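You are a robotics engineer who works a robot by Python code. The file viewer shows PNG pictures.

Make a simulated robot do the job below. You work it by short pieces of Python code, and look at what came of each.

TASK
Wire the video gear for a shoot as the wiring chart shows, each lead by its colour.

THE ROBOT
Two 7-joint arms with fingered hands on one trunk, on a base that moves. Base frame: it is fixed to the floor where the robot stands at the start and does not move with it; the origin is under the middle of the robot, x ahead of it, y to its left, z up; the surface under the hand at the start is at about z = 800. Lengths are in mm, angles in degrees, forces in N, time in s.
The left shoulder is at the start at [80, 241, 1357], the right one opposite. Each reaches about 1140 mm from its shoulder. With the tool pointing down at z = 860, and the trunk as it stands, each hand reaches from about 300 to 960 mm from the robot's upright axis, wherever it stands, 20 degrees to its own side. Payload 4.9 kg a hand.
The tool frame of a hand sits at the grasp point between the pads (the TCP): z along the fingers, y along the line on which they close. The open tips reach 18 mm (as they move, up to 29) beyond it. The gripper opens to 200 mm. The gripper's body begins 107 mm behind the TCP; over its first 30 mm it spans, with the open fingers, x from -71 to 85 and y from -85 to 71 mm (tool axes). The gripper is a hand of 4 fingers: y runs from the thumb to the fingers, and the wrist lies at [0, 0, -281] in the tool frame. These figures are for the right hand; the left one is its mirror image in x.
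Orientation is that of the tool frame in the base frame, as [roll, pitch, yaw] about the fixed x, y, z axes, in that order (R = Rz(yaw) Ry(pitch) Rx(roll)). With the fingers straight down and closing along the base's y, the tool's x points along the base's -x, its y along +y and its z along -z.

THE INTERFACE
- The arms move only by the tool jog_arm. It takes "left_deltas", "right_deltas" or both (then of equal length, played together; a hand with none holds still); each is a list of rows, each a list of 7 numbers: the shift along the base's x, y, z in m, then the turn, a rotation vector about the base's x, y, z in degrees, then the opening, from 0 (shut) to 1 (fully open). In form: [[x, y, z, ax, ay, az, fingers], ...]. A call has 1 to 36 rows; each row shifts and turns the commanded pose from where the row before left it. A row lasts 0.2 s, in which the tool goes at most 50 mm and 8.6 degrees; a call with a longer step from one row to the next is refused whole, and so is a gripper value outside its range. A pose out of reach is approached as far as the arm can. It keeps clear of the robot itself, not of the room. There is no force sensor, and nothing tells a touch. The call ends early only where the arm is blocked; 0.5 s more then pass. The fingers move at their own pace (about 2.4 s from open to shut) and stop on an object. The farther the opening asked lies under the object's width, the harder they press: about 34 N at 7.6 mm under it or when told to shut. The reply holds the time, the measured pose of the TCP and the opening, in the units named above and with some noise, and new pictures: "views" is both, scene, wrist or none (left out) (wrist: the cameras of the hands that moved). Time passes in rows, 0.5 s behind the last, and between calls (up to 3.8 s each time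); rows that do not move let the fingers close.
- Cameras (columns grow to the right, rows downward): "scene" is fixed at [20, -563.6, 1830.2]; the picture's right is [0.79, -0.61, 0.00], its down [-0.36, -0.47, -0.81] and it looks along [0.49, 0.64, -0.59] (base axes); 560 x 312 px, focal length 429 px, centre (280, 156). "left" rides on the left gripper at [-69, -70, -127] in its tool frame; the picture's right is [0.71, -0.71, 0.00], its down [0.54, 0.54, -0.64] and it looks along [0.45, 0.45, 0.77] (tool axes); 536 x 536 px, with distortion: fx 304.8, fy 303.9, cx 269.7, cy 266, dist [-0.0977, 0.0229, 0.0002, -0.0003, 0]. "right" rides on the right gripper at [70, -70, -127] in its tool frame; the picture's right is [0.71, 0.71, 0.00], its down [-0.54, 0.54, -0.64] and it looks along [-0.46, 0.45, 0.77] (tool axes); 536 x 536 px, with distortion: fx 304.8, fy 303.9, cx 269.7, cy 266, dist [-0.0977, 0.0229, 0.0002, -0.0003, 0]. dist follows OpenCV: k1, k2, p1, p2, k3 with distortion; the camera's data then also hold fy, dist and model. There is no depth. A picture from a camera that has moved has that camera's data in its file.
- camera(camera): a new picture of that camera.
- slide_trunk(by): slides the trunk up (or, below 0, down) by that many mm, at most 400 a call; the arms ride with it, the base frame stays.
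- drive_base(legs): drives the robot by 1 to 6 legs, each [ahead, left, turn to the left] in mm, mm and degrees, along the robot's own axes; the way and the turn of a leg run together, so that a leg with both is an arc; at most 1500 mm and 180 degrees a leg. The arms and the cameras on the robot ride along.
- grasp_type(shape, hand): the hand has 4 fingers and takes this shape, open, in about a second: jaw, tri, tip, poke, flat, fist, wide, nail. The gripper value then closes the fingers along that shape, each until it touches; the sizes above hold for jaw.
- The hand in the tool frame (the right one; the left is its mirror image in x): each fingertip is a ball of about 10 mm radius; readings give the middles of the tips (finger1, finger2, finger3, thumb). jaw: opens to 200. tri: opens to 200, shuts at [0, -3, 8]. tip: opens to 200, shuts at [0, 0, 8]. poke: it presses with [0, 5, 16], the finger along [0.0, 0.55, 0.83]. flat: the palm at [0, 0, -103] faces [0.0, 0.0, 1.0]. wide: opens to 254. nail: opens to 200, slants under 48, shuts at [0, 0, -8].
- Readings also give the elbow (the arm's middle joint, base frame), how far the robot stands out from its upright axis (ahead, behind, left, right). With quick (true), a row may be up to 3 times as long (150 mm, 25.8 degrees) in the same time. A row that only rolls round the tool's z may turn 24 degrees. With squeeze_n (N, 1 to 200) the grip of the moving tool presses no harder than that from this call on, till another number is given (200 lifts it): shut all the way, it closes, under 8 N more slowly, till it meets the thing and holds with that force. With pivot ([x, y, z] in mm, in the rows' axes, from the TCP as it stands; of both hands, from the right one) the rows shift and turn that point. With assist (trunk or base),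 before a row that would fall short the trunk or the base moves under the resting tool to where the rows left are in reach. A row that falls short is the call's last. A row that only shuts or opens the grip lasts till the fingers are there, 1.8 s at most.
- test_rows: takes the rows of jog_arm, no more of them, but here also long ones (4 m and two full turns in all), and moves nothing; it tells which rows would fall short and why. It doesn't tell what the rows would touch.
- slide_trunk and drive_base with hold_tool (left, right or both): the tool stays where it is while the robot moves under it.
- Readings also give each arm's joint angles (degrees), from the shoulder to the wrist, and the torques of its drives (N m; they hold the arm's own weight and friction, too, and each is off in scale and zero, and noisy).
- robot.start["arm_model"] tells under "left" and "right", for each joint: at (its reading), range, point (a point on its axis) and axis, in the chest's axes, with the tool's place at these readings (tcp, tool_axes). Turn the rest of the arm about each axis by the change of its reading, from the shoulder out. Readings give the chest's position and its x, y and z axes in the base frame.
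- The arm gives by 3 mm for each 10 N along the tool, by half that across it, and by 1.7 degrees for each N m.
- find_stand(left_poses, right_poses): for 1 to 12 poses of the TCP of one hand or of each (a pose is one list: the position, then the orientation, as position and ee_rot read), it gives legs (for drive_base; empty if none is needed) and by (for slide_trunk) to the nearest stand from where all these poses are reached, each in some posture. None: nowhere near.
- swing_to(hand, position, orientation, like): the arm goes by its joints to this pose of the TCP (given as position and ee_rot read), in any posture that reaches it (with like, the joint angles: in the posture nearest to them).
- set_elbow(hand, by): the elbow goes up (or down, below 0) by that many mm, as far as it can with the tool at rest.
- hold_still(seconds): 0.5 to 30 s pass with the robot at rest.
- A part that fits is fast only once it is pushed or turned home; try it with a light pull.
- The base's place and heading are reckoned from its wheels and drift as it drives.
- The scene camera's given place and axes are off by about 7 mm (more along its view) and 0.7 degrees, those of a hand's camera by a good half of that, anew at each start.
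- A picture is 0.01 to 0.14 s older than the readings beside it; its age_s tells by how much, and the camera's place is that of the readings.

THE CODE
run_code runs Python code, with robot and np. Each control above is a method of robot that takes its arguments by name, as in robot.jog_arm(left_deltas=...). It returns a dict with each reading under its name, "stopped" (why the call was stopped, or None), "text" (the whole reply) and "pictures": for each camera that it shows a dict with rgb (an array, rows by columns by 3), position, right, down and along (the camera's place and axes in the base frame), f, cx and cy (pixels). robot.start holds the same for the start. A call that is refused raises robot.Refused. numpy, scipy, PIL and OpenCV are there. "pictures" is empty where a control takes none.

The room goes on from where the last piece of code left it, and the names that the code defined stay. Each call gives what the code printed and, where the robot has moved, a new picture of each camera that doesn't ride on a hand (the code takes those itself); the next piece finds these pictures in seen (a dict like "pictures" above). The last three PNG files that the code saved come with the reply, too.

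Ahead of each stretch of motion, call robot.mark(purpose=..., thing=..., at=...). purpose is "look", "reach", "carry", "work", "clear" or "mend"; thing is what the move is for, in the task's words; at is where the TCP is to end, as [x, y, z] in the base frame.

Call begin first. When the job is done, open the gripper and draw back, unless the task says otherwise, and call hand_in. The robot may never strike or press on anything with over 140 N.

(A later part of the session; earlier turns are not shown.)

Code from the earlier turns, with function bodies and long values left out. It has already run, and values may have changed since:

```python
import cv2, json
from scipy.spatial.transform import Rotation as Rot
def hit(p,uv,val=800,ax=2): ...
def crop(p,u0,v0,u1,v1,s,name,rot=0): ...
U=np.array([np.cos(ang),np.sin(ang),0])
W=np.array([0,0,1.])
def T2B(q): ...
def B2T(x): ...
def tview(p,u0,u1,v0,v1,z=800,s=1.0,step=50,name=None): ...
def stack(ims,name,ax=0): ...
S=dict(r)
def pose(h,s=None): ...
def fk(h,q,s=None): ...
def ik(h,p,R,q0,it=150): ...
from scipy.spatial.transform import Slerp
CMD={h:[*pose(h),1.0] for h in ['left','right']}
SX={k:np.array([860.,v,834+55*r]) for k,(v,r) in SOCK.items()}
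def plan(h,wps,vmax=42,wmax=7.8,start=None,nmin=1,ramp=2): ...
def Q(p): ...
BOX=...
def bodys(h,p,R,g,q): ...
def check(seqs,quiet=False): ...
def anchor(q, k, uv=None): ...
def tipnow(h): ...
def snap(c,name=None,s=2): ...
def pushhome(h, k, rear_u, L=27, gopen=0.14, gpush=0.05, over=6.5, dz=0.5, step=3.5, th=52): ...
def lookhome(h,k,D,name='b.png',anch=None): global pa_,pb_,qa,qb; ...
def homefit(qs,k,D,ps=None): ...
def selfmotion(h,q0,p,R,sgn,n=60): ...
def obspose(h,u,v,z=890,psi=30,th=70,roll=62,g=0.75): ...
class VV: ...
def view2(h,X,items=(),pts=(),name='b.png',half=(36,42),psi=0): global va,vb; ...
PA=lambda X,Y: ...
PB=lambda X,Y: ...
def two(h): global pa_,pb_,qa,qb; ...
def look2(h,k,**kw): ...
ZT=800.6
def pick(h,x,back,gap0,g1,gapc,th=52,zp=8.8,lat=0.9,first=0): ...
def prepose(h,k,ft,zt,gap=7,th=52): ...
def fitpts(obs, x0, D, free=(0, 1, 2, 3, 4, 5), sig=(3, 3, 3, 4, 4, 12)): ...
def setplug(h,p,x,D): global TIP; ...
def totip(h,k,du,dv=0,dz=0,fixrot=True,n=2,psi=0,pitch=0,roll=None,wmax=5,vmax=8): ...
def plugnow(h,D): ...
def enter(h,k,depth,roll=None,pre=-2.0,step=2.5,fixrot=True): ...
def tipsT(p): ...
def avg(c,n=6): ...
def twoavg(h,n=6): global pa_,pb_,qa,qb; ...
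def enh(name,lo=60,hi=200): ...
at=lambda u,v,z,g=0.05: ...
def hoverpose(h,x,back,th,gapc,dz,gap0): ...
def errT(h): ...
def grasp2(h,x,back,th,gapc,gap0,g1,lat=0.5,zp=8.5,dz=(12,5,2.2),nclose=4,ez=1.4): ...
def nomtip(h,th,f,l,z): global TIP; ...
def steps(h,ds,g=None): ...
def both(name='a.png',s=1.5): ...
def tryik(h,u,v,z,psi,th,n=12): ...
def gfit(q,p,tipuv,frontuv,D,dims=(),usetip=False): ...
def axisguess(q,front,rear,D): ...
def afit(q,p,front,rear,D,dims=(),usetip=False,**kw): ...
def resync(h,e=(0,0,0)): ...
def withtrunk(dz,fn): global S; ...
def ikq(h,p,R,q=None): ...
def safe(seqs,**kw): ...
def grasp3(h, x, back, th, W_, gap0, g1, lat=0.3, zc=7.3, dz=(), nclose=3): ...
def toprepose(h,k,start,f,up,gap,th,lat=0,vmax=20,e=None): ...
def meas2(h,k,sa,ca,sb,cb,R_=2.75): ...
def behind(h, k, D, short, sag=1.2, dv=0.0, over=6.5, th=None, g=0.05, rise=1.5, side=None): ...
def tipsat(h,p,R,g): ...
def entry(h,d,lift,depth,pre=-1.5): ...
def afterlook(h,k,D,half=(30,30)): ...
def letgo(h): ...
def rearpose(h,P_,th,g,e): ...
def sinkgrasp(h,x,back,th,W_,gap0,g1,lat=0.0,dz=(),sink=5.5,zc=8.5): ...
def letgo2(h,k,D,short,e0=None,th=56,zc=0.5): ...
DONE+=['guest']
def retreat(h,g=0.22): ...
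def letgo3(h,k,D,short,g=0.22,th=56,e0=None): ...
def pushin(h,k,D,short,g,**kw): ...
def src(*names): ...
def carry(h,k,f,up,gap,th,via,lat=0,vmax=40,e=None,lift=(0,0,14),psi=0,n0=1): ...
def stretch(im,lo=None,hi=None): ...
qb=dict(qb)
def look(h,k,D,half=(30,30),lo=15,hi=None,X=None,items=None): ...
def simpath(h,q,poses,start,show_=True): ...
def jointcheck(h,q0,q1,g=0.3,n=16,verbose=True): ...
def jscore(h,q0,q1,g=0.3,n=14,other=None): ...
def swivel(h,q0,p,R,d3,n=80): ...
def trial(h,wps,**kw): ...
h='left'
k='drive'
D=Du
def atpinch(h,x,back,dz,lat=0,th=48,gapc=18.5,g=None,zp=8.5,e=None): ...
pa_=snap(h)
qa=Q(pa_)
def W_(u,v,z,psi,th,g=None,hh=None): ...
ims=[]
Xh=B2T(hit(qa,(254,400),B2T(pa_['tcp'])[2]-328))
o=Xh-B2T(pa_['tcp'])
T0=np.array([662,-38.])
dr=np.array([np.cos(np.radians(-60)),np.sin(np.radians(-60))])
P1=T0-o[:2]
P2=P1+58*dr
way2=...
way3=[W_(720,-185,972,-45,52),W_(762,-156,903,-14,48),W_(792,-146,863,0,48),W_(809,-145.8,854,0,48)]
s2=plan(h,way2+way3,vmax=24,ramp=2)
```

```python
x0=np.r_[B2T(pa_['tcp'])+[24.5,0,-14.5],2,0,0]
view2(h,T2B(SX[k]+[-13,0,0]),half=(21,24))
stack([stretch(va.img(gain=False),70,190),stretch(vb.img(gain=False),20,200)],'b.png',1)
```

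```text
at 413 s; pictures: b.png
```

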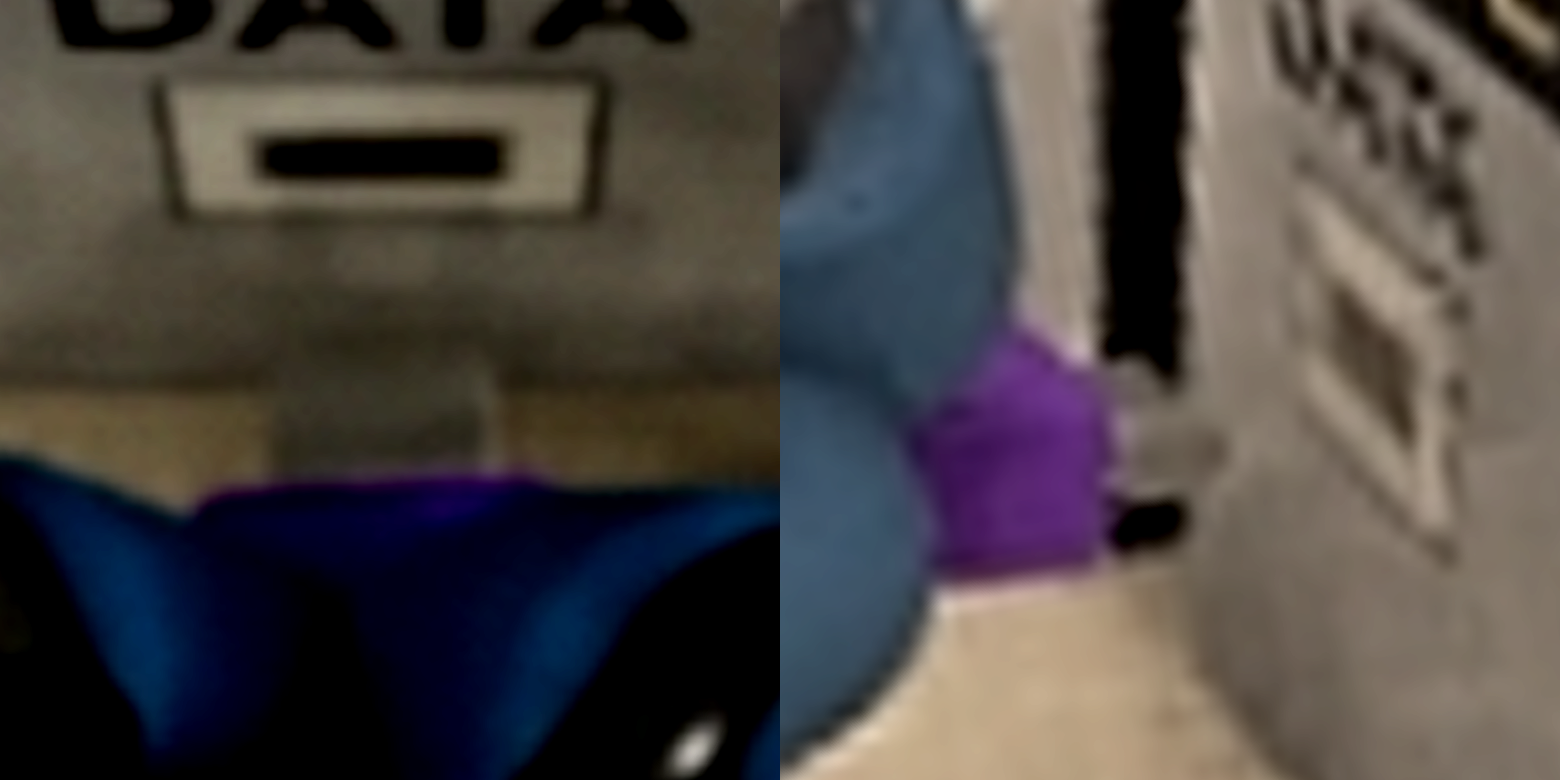

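```python
ql=anchor(qa,k,PA(382,156)); qr=anchor(qb,k,PB(1368,360))
w,hh,tl,tw,th_=D['W']/2,D['H']/2,D['tL'],D['tW']/2,D['tH']/2
obs=[(ql,PA(205,491),(0,w,hh)),(ql,PA(548,473),(0,-w,hh)),(ql,PA(272,430),(4,tw,th_),np.array([1,0,0])),(ql,PA(497,430),(4,-tw,th_),np.array([1,0,0])),
 (ql,np.array([399.5,408])/1.5,(-35,0,0),np.array([1,0,0])),
 (qr,PB(1018,318),(0,w,hh)),(qr,PB(1110,400),(0,-w,hh)),(qr,PB(1100,570),(0,-w,-hh)),(qr,PB(940,590),(-10,-w,-hh),np.array([1,0,0])),(qr,PB(930,432),(-10,-w,hh),np.array([1,0,0])),
 (qr,PB(1228,437),(tl,-tw,th_)),(qr,PB(1140,357),(tl,tw,th_)),(qr,PB(1150,497),(4,-tw,-th_),np.array([1,0,0]))]
x=fitpts(obs,x0,D); print(x.round(1)); setplug(h,pa_,x,D); print('tip-socket',(tipnow(h)[:3]-SX[k]).round(1))
qa,qb=ql,qr; view2(h,T2B(SX[k]+[-16,0,0]),half=(30,30),items=[(x,D)])
```

```text
anchor drive [0.76 1.33] 1.0
anchor drive [-0.12  0.12] 1.0
res px [-1.3  0.5  1.5 -0.  -0.1  0.2  0.2 -0.6  0.8  0.3 -0.3  0.5 -0.4 -0.3  0.6 -0.7 -0.2  0.6 -0.8 -0.2] sd [0.2 0.1 0.2 0.4 1.2 1.2]
[ 835.4 -145.8  838.4    0.8   -4.9   -6.6]
tip-socket [-11.9  -0.3  -2.6]
at 413 s; pictures: b.png
```

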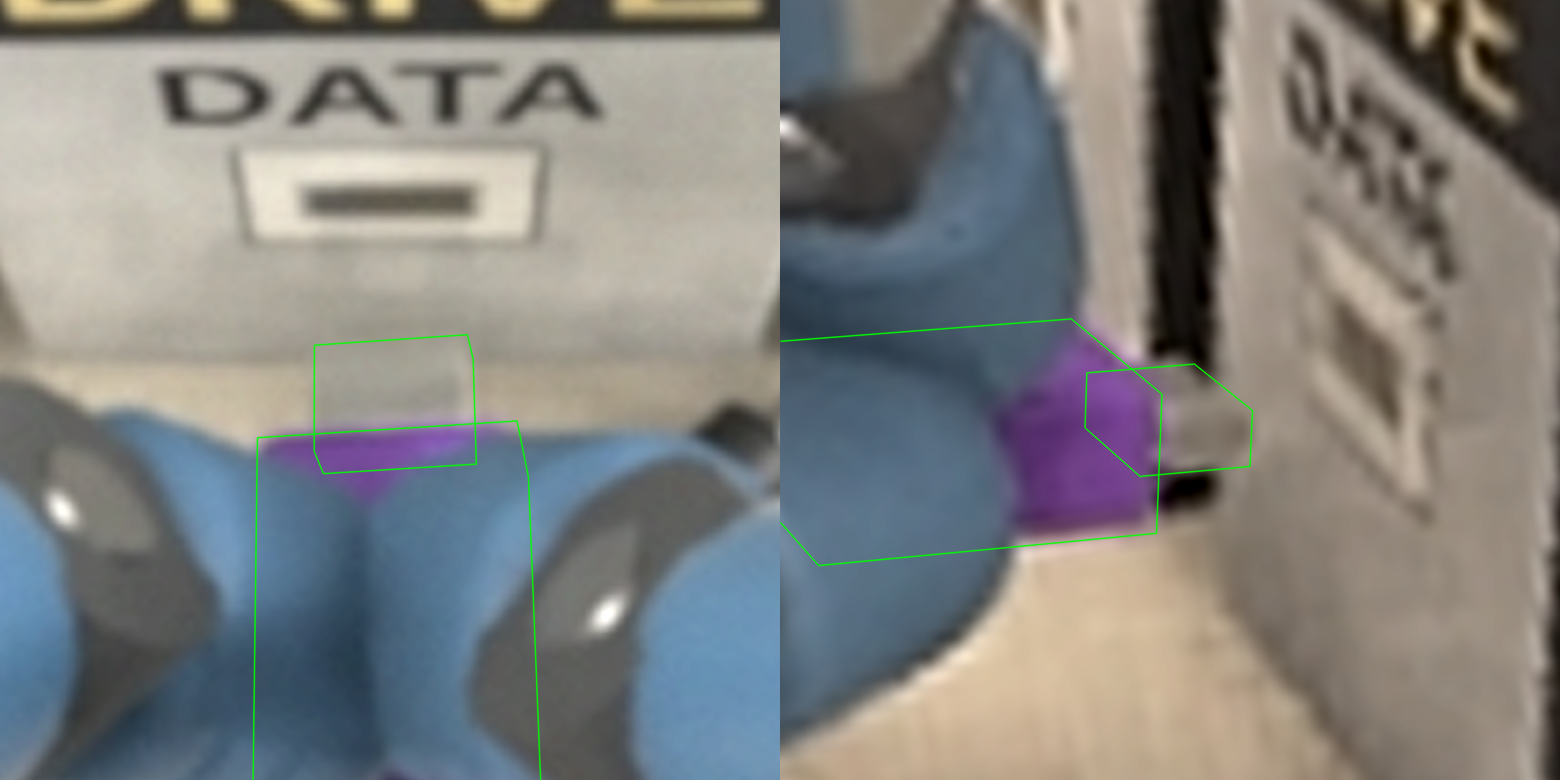

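```python
s=totip(h,k,-3.5,roll=0,n=3); check({h:s})
safe({h:s})
def look2_(h,k,D,half=(21,24),X=None,loA=60,hiA=200,items=None):
    two(h); it=[(plugnow(h,D),D)] if items is None else items
    view2(h,T2B(SX[k]+[-9,0,0]) if X is None else X,half=half)
    stack([va.img(),vb.img()],'a.png',1); stack([va.img(it),vb.img(it)],'b.png',1); print(S[h+'_fingertips'],(tipnow(h)-np.r_[SX[k],0,0,0]).round(1))
look2_(h,k,D)
```

```text
check 3 rows ikerr 0.0 {'wall': (508.8, ('left', 'upper', 0)), 'back': (156.6, ('left', 'tip', 2)), 'table': (29.2, ('left', 'tip', 2)), 'dev': (17.6, ('left', 'drive', 'tip', 2)), 'arms': (16.1, ('base', 'tip', 2))} {'left': [-67.0, 91.0, 126.0, 91.0, -12.0, -8.0, 43.0]}
3 rows {'arms': (16.1, ('base', 'tip', 2))}
left T [ 813.1 -146.9  855.4] err [-2.9 -0.1  1.9] rerr [0.1  0.11 0.27] gap 14.6 q [-67.4, 91.0, 125.5, 92.0, -12.4, -8.4, 43.5] elbowT [ 250. -202. 1268.] t 415.7 stop None
[[-9.0, 1.9, 2.5], [-6.4, 17.3, 7.5], [16.6, -7.7, 5.9], [-0.8, -8.7, 3.9]] [-5.8 -0.6 -0.3  0.4 -0.1 -0.1]
at 416 s; pictures: scene, a.png, b.png
```

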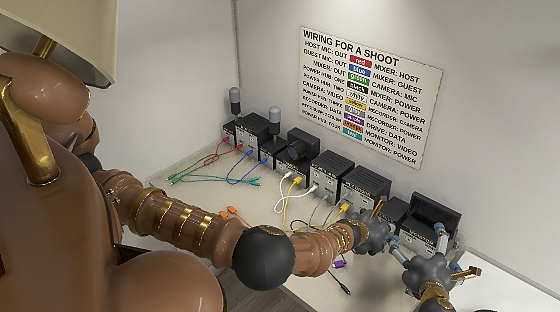

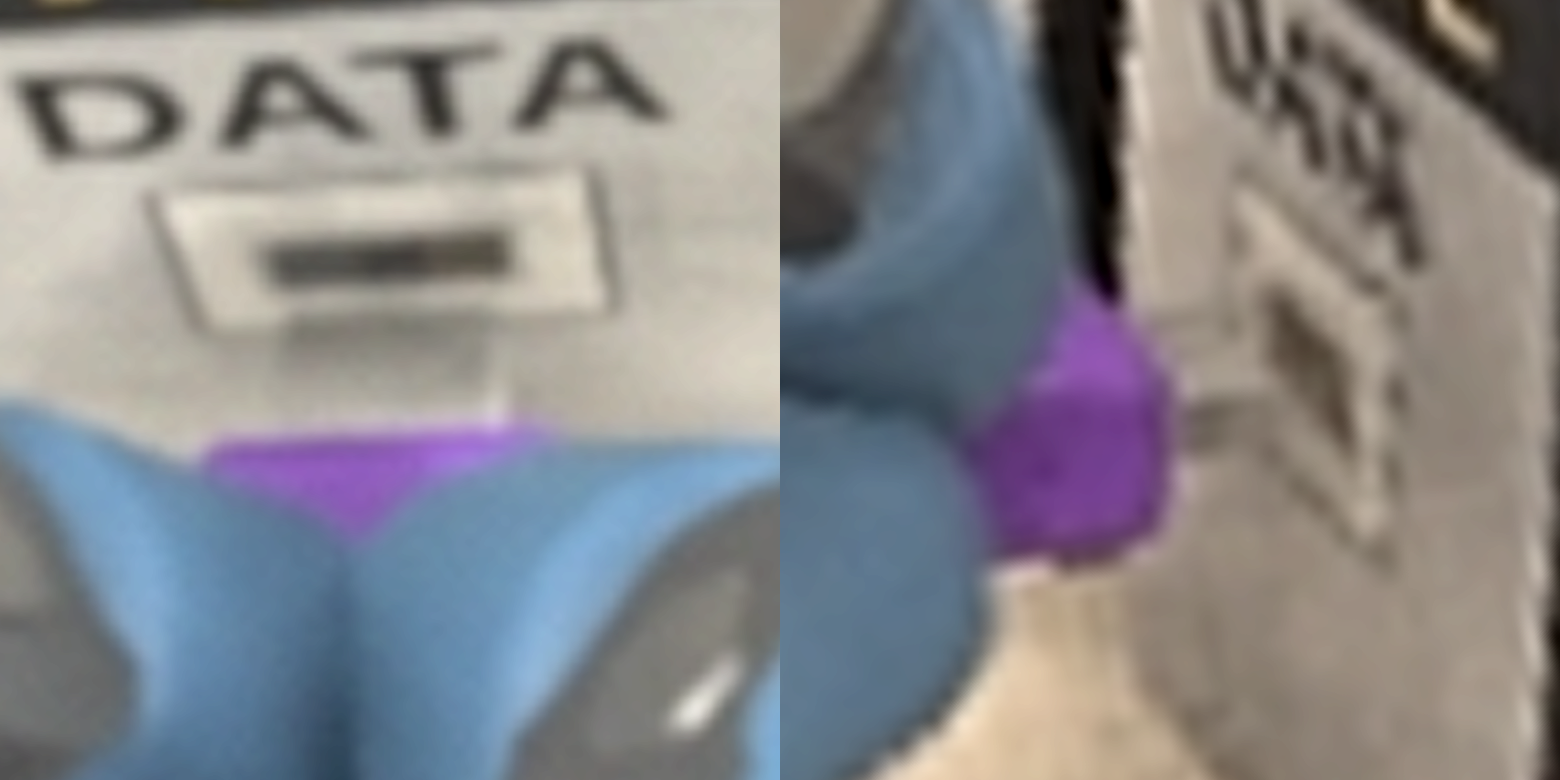

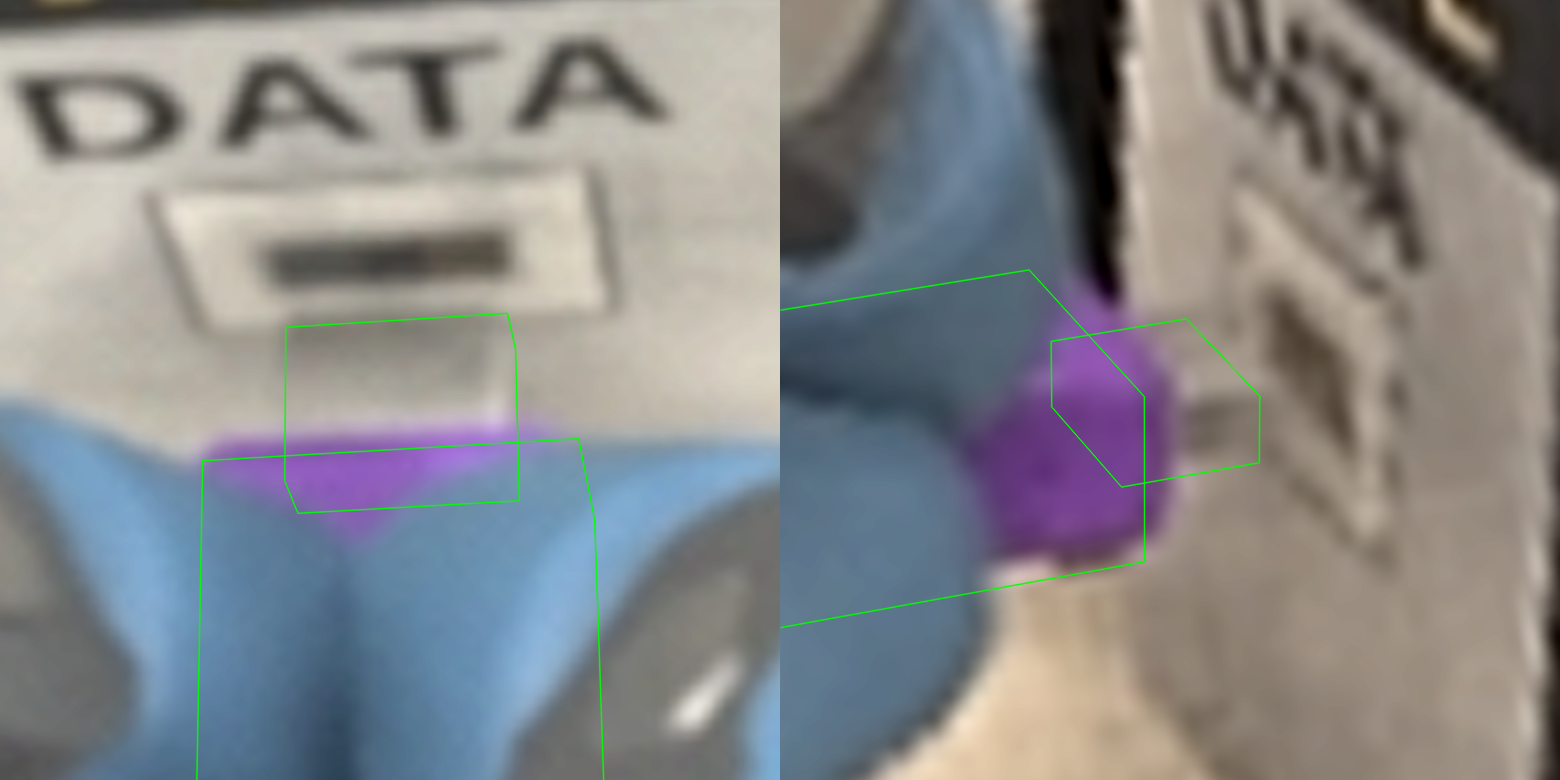

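```python
ql=anchor(qa,k,PA(389,259)); qr=anchor(qb,k,PB(1308,368)); ex=np.array([1,0,0])
obs=[(ql,PA(200,444),(0,w,hh)),(ql,PA(560,424),(0,-w,hh)),(ql,PA(278,380),(4,tw,th_),ex),(ql,PA(505,380),(4,-tw,th_),ex),
 (ql,np.array([399.5,408])/1.5,(-35,0,0),ex),
 (qr,PB(1070,266),(0,w,hh)),(qr,PB(1177,380),(0,-w,hh)),(qr,PB(1172,547),(0,-w,-hh)),(qr,PB(1000,573),(-10,-w,-hh),ex),(qr,PB(990,415),(-10,-w,hh),ex),
 (qr,PB(1220,398),(4,-tw,th_),ex),(qr,PB(1220,458),(4,-tw,-th_),ex)]
x=fitpts(obs,plugnow(h,D),D); print(x.round(1)); setplug(h,pa_,x,D); print('tip-socket',(tipnow(h)[:3]-SX[k]).round(1))
qa,qb=ql,qr; view2(h,T2B(SX[k]+[-9,0,0]),half=(21,24),items=[(x,D)])
```

```text
anchor drive [ 0.08 -1.69] 1.0
anchor drive [-0.07  0.14] 1.0
res px [-0.4  0.2  0.7 -0.5 -0.2  0.3  0.2 -0.1  0.6 -0.   0.2  0.1 -0.2 -0.4  0.2  0.1 -0.3] sd [0.2 0.1 0.2 0.4 1.5 1.3]
[ 843.3 -145.9  840.2    0.2   -0.1   -2.3]
tip-socket [-3.9 -0.4 -0.1]
at 416 s; pictures: b.png
```

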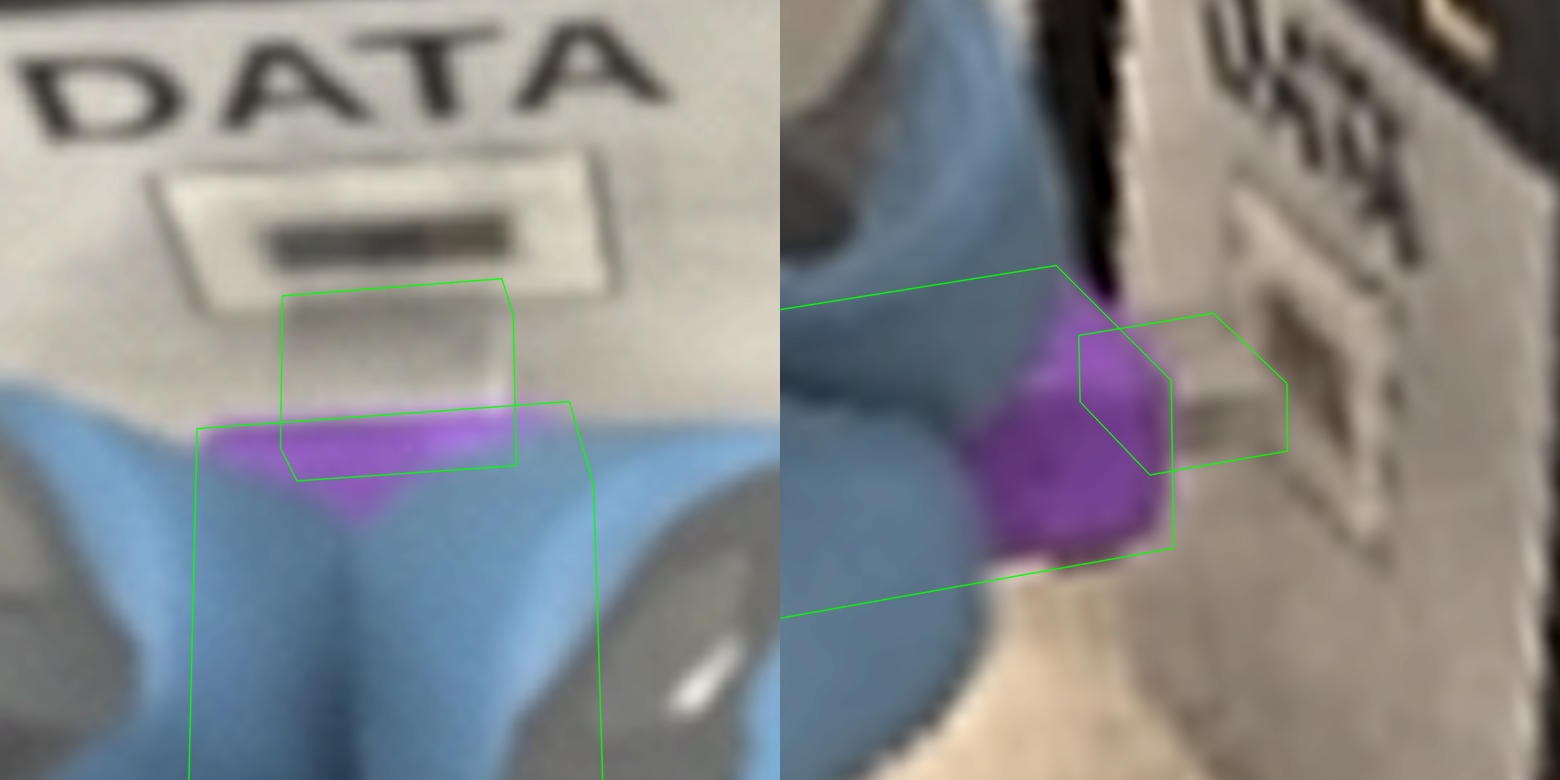

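```python
s=steps(h,[(2.5,0.4,0.1),(5,0.4,0.1),(7,0.4,0.1),(9,0.4,0.1)])
robot.mark(purpose='work',thing='purple lead into the drive DATA socket',at=(pose(h)[0]+U*13).tolist())
safe({h:s})
look(h,k,D)
```

```text
4 rows {'arms': (16.4, ('base', 'tip', 0))}
left T [ 821.1 -146.7  855.1] err [-3.8 -0.3  1.5] rerr [0.1  0.11 0.17] gap 14.6 q [-66.4, 91.1, 125.6, 91.1, -12.7, -8.2, 43.2] elbowT [ 259. -203. 1268.] t 417.2 stop None
[[-9.0, 1.9, 2.5], [-6.4, 17.3, 7.5], [16.6, -7.7, 5.9], [-0.8, -8.7, 3.9]]
[[826.2, -139.4, 858.5], [822.6, -128.8, 846.5], [821.8, -162.8, 844.6], [828.2, -152.7, 857.4]]
at 417 s; pictures: scene, b.png
```

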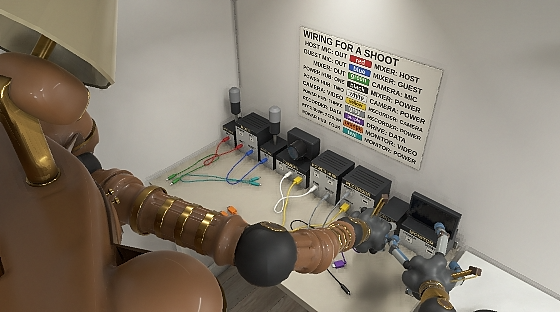

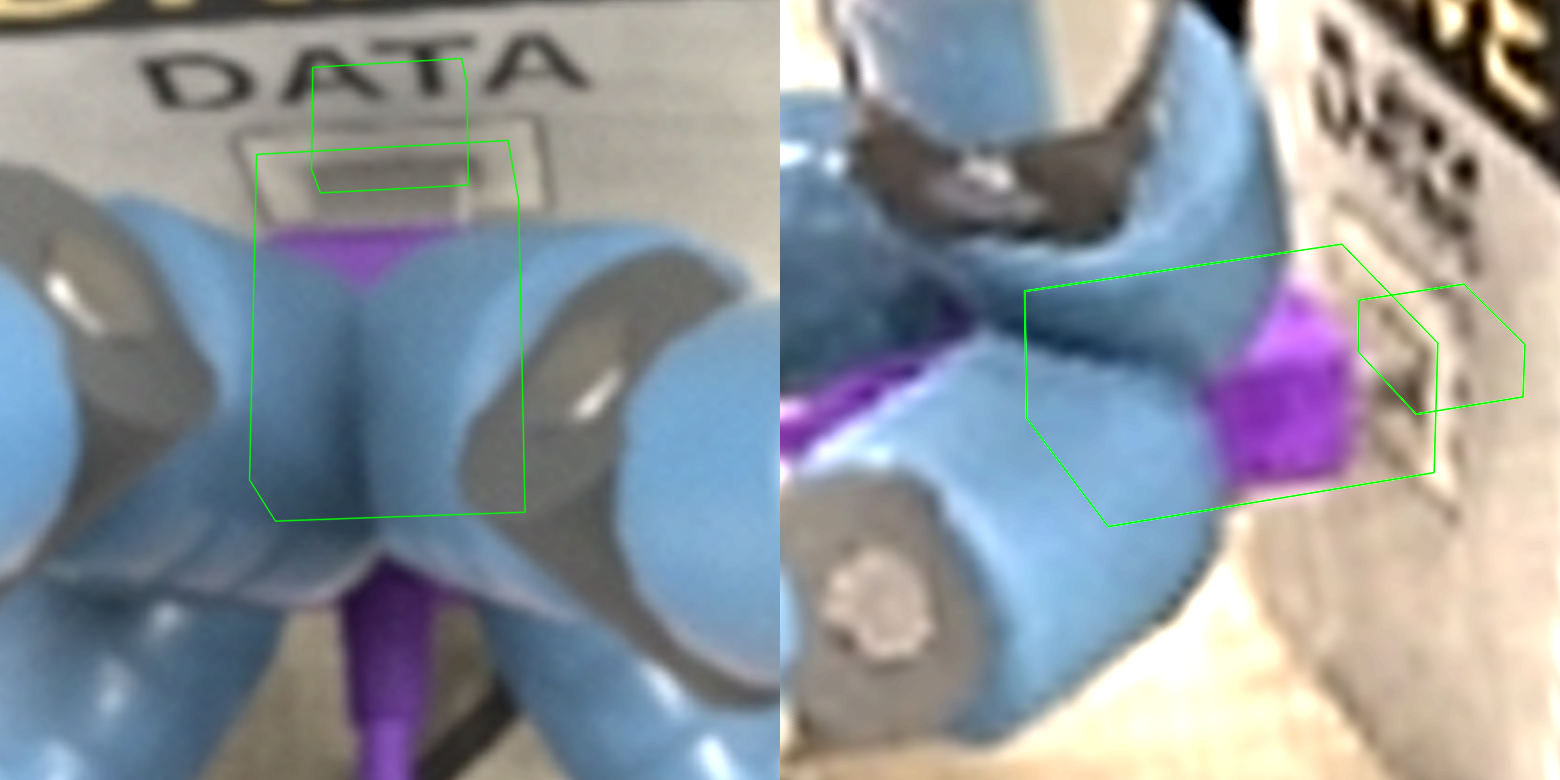

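```python
s=steps(h,[(3.5,0,0.1),(7,0,0.2),(10,0,0.3),(12,0,0.3)])
safe({h:s})
look(h,k,D)
```

```text
4 rows {'dev': (-3.4, ('left', 'drive', 'tip', 3)), 'arms': (17.7, ('base', 'tip', 0))}
left T [ 829.3 -145.4  855.6] err [-7.7  1.   1.7] rerr [-0.06  0.41  0.19] gap 14.7 q [-65.0, 91.3, 126.1, 89.6, -13.3, -7.6, 42.7] elbowT [ 267. -200. 1270.] t 420.5 stop None
[[-9.0, 1.9, 2.5], [-6.4, 17.3, 7.5], [16.6, -7.7, 5.9], [-0.8, -8.7, 3.9]]
[[834.4, -138.0, 858.9], [830.7, -127.5, 846.9], [829.9, -161.5, 845.1], [836.4, -151.3, 857.9]]
at 421 s; pictures: scene, b.png
```

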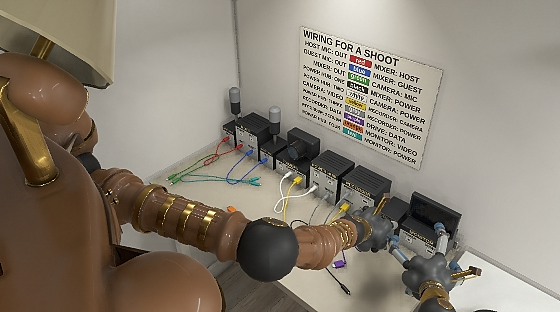

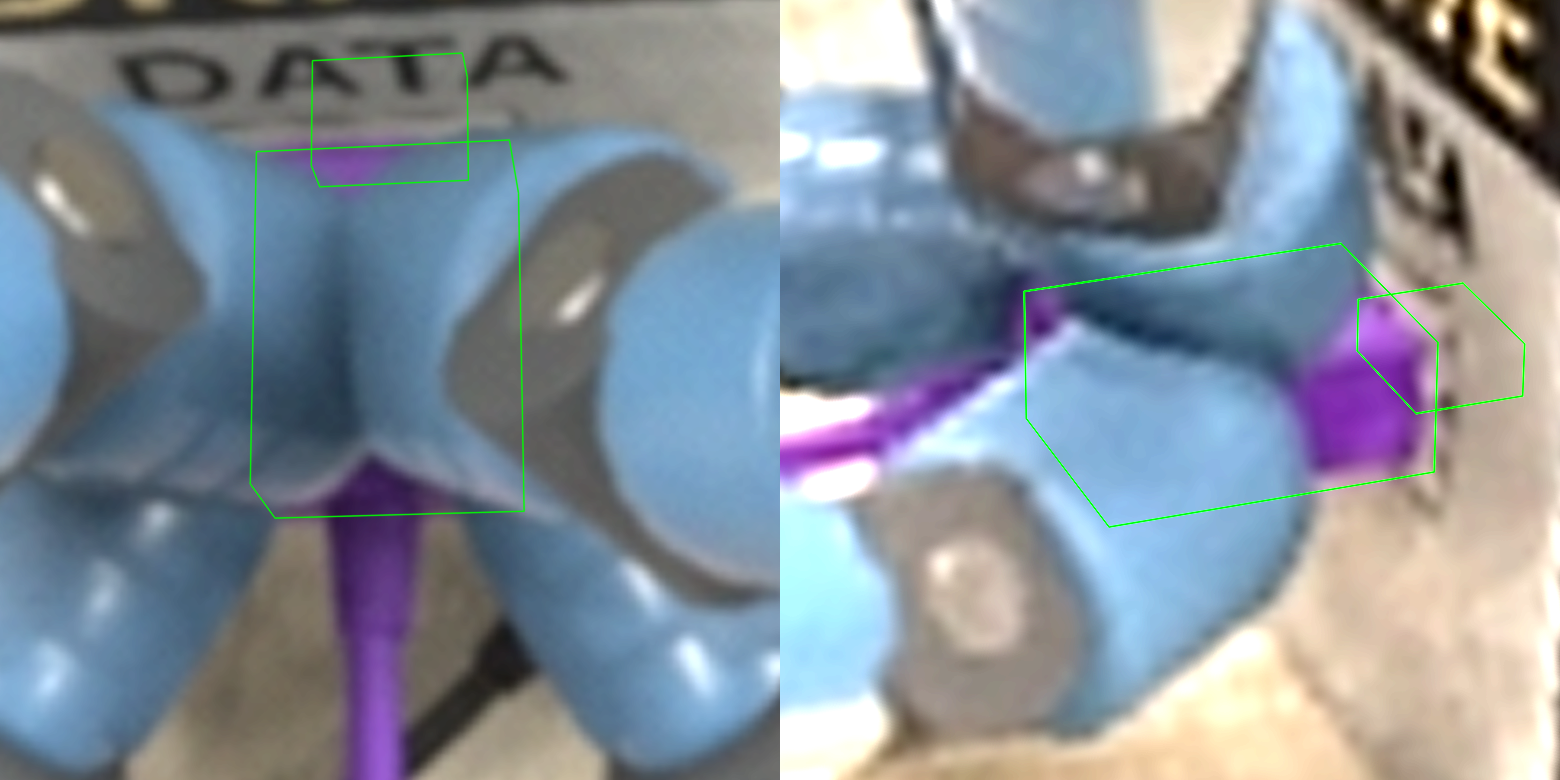

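```python
robot.mark(purpose='clear',thing='purple lead at the drive DATA socket',at=(pose(h)[0]-U*35+W*30).tolist())
s=steps(h,[(-5.5,0.5,0.3)])+steps(h,[(-8,0.6,1.5),(-11,0.6,3),(-15,0.6,5)],g=0.2)
safe({h:s},squeeze_n=2)
look(h,k,D)
ps_=snap('scene'); qs_=Q(ps_)
stack([tview(qs_,540,800,-260,0,z=ZT+5,s=3,step=20),tview(qb,540,800,-260,0,z=ZT+5,s=3,step=20)],'a.png',1)
```

```text
4 rows {'dev': (-2.4, ('left', 'drive', 'tip', 1)), 'arms': (19.2, ('base', 'tip', 1))}
left T [ 819.8 -145.   858.9] err [-2.1  0.9 -0. ] rerr [-0.1   0.16  0.2 ] gap 40.7 q [-66.7, 91.6, 125.5, 91.8, -12.7, -8.5, 42.9] elbowT [ 259. -201. 1271.] t 422.2 stop None
[[-30.0, 0.4, 8.3], [-0.1, 30.1, 8.0], [30.6, -1.2, 8.2], [-0.5, -29.4, 7.3]]
[[839.3, -125.1, 872.9], [813.5, -121.2, 839.8], [813.5, -164.8, 835.0], [838.2, -166.9, 868.9]]
at 422 s; pictures: scene, b.png, a.png
```

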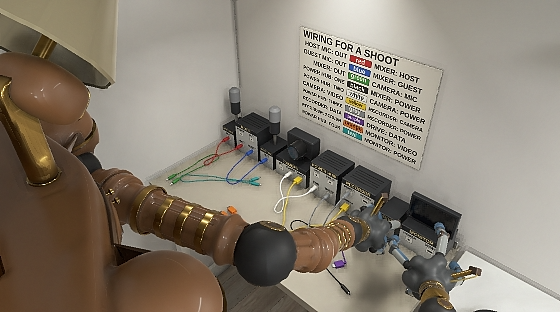

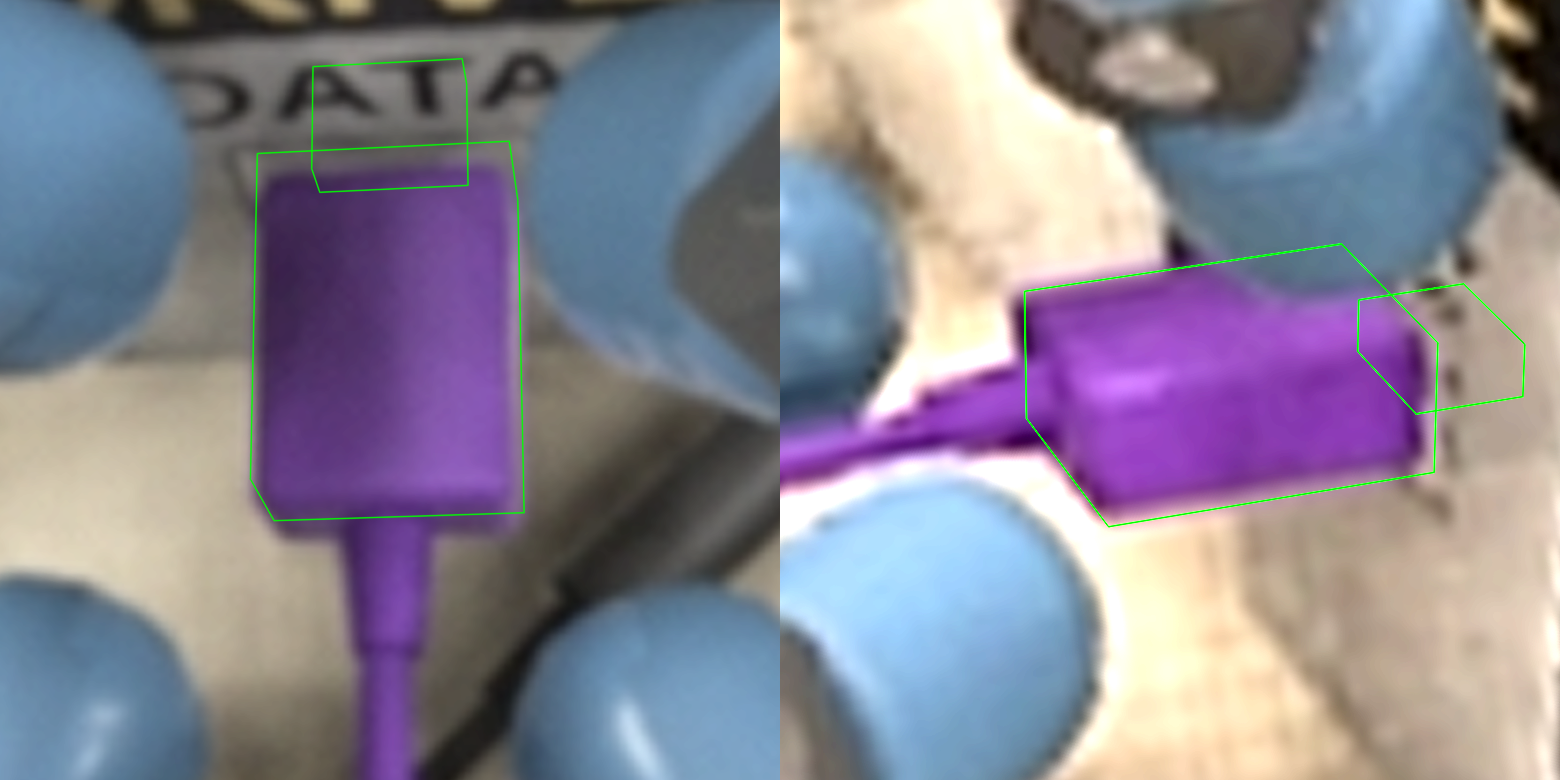

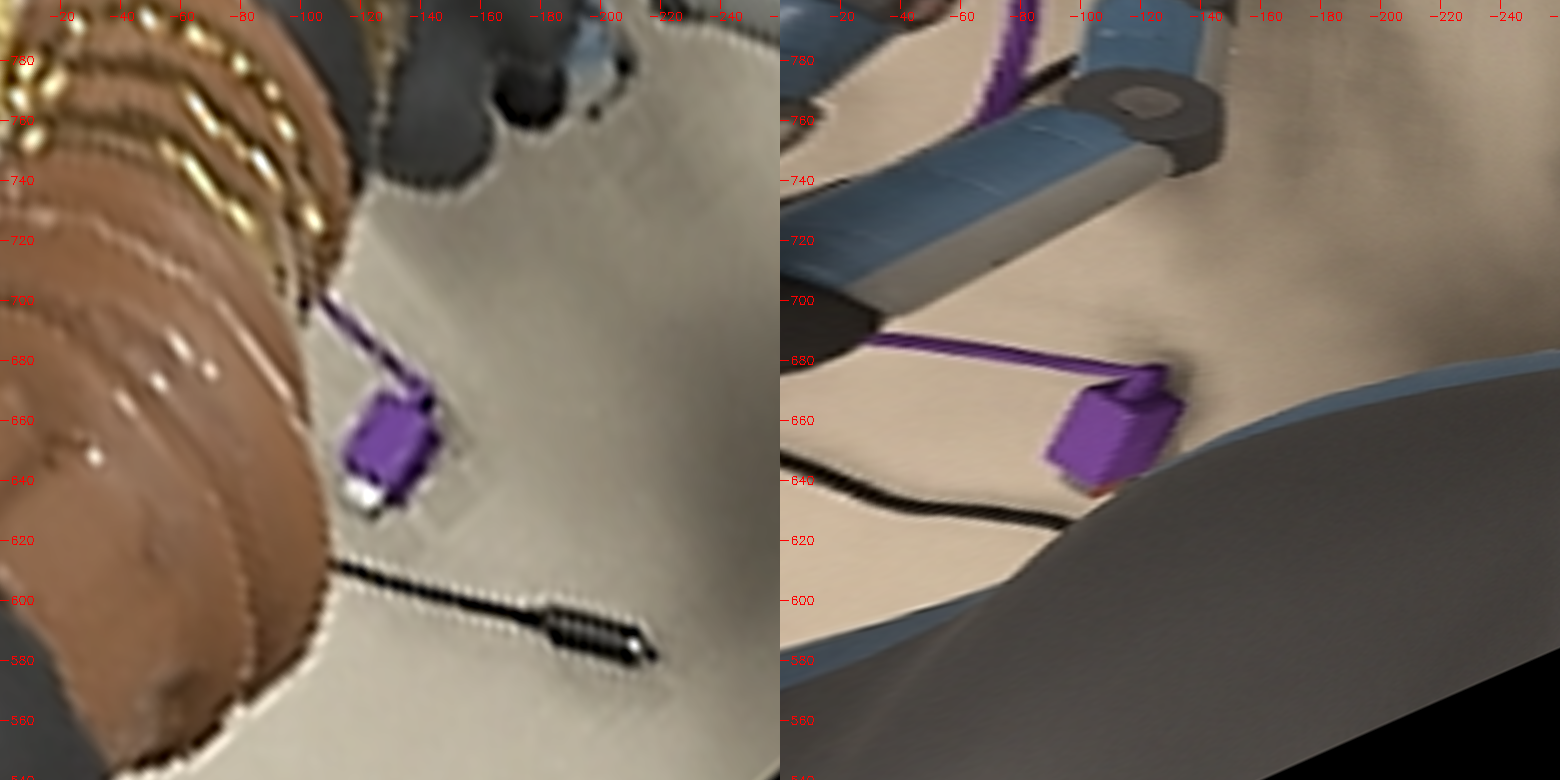

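```python
DONE.append('drive')
xp=np.array([645,-104,ZT+5.5,152,0,0]); R_='right'
for th in (42,48):
    gp=hoverpose(R_,xp,23.8,th,18.5,0,25.5); hv=hoverpose(R_,xp,23.8,th,18.5,28,25.5)
    for mids in ([(730,-270,950,45,45),(680,-170,930,105,30)],[(730,-270,950,60,55),(680,-170,930,110,50)],[(730,-270,960,30,20),(680,-170,940,100,15)]):
        way=[W_(*m,hh=R_) for m in mids]+[hv,gp]
        q=np.array(S['right_joint angles']); em=0
        for p,R,g in plan(R_,way,vmax=30,wmax=6): q,e=ik(R_,p,R,q); em=max(em,e)
        q1=q.copy(); e2=0
        for p,R,g in plan(R_,[W_(670,-110,870,140,th,hh=R_),W_(720,-90,890,70,th,hh=R_),W_(809,-62,854,0,48,hh=R_)],start=gp,vmax=30,wmax=6): q,e=ik(R_,p,R,q); e2=max(e2,e)
        nm,X,r_=bodys(R_,gp[0],gp[1],0.2,q1); Tt=B2T(X)
        dv=min((np.linalg.norm(np.maximum(np.maximum(np.array([bb[0],bb[2],0])-Tt,Tt-np.array([bb[1],bb[3],bb[4]])),0),axis=1)-r_).min() for bb in BOX.values())
        print(th,round(em,1),q1.round(),B2T(fk(R_,q1)[2][3]).round(),'dev',round(dv),'| carry',round(e2,1),q.round())
both()
```

```text
42 0.1 [   8.   73.  -95.   44.  -64.  100. -171.] [ 455. -350. 1151.] dev 27 | carry 0.1 [  21.   64.  -96.   95. -163.   71.   31.]
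42 0.1 [   8.   75.  -99.   44.  -60.   98. -172.] [ 457. -349. 1159.] dev 27 | carry 0.2 [  20.   67.  -99.   95. -161.   69.   34.]
42 0.2 [   8.   76. -101.   44.  -59.   98. -172.] [ 458. -349. 1162.] dev 27 | carry 0.3 [  20.   70. -101.   95. -160.   69.   37.]
48 6.9 [   3.   63.  -63.   36.  -90.  114. -172.] [ 442. -310. 1098.] dev 1 | carry 0.2 [  21.   65.  -97.   95. -162.   70.   32.]
48 9.2 [   4.   63.  -63.   37.  -90.  114. -171.] [ 440. -315. 1095.] dev 1 | carry 0.1 [  21.   65.  -97.   95. -162.   70.   32.]
48 18.5 [   9.   69.  -85.   43.  -70.  105. -168.] [ 446. -348. 1125.] dev 1 | carry 0.2 [  21.   67.  -99.   95. -161.   70.   34.]
at 422 s; pictures: a.png
```

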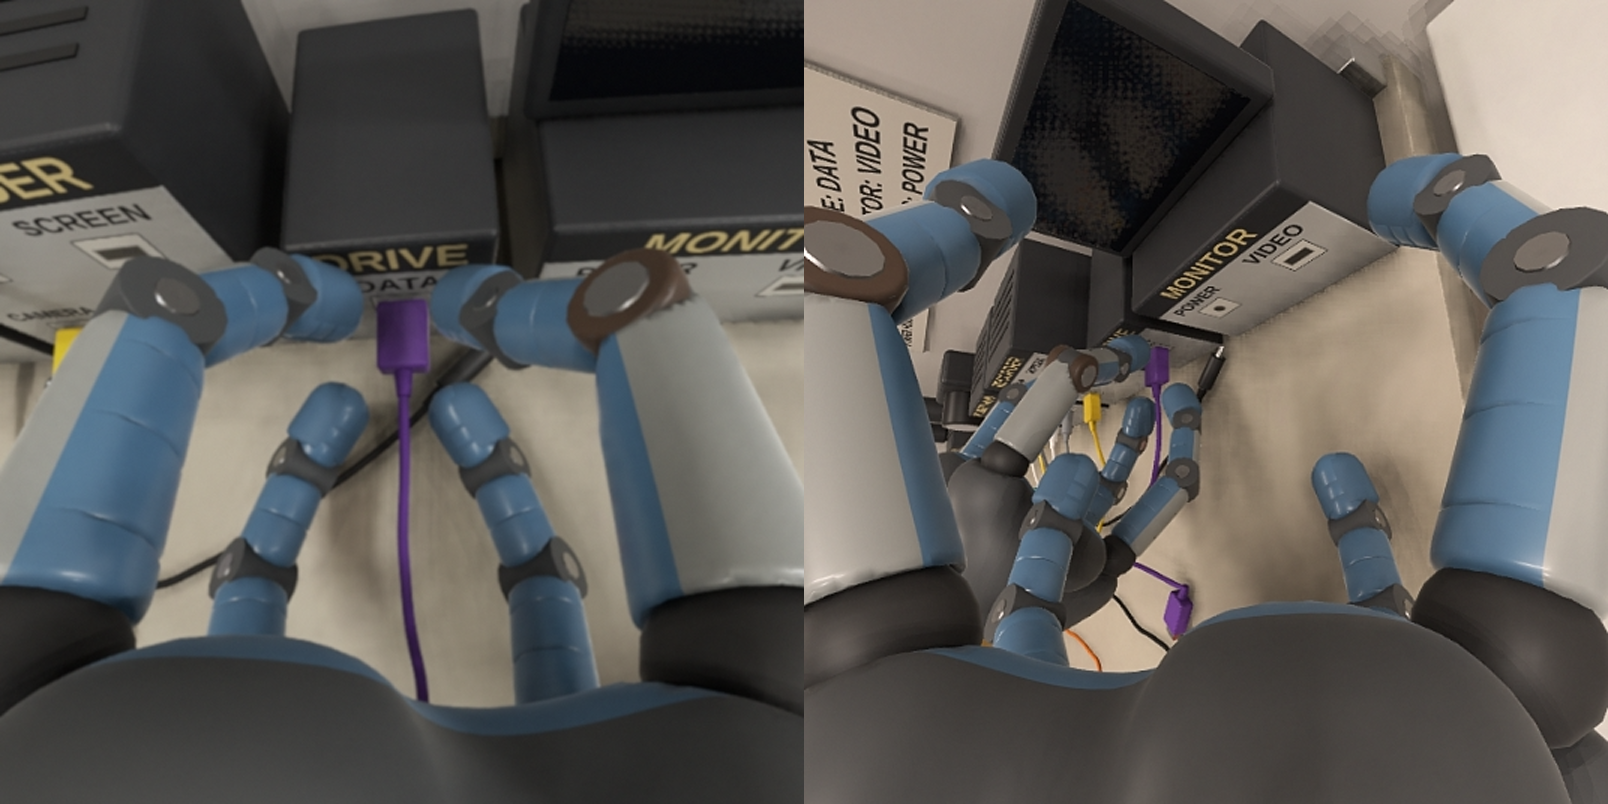

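```python
ob=obspose('left',778,103,935); c=CMD['left']
s=steps('left',[(-6,0,8),(-14,2,26),(-24,8,55)],g=0.3)
s+=plan('left',[W_(755,-90,975,-12,52,0.5,hh='left'),(T2B([745,30,975]),Slerp([0,1],Rot.from_matrix([c[1],ob[1]]))(0.75).as_matrix(),0.75),ob],start=s[-1],vmax=30)
print(len(s)); check({'left':s}); print(np.round(tipsat('left',*ob)))
robot.mark(purpose='clear',thing='purple lead at the drive DATA socket',at=ob[0].tolist())
safe({'left':s})
h='right';k='r_data';two(h);both(); ps_=snap('scene'); qs_=Q(ps_); crop(ps_,270,180,440,312,7,'b.png')
```

```text
16
check 16 rows ikerr 0.0 {'wall': (383.0, ('left', 'wrist', 15)), 'back': (145.2, ('left', 'tip', 0)), 'table': (25.9, ('left', 'tip', 0)), 'dev': (6.3, ('left', 'drive', 'tip', 0)), 'arms': (24.5, ('prox', 'tip', 0))} {'left': [-30.0, 100.0, 137.0, 120.0, -13.0, -91.0, 58.0]}
[[ 751.   25.  956.]
 [ 748.   92.  856.]
 [ 818.  174.  909.]
 [ 821.  107. 1009.]]
16 rows {'dev': (6.3, ('left', 'drive', 'tip', 0)), 'arms': (24.5, ('prox', 'tip', 0))}
left T [776.1 103.8 934.9] err [-1.9  0.8 -0.1] rerr [ 0.11  0.12 -0.01] gap 147.6 q [-34.8, 95.4, 132.1, 121.6, -9.1, -93.8, 63.9] elbowT [ 459.  -69. 1302.] t 425.9 stop None
at 426 s; pictures: scene, a.png, b.png
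```

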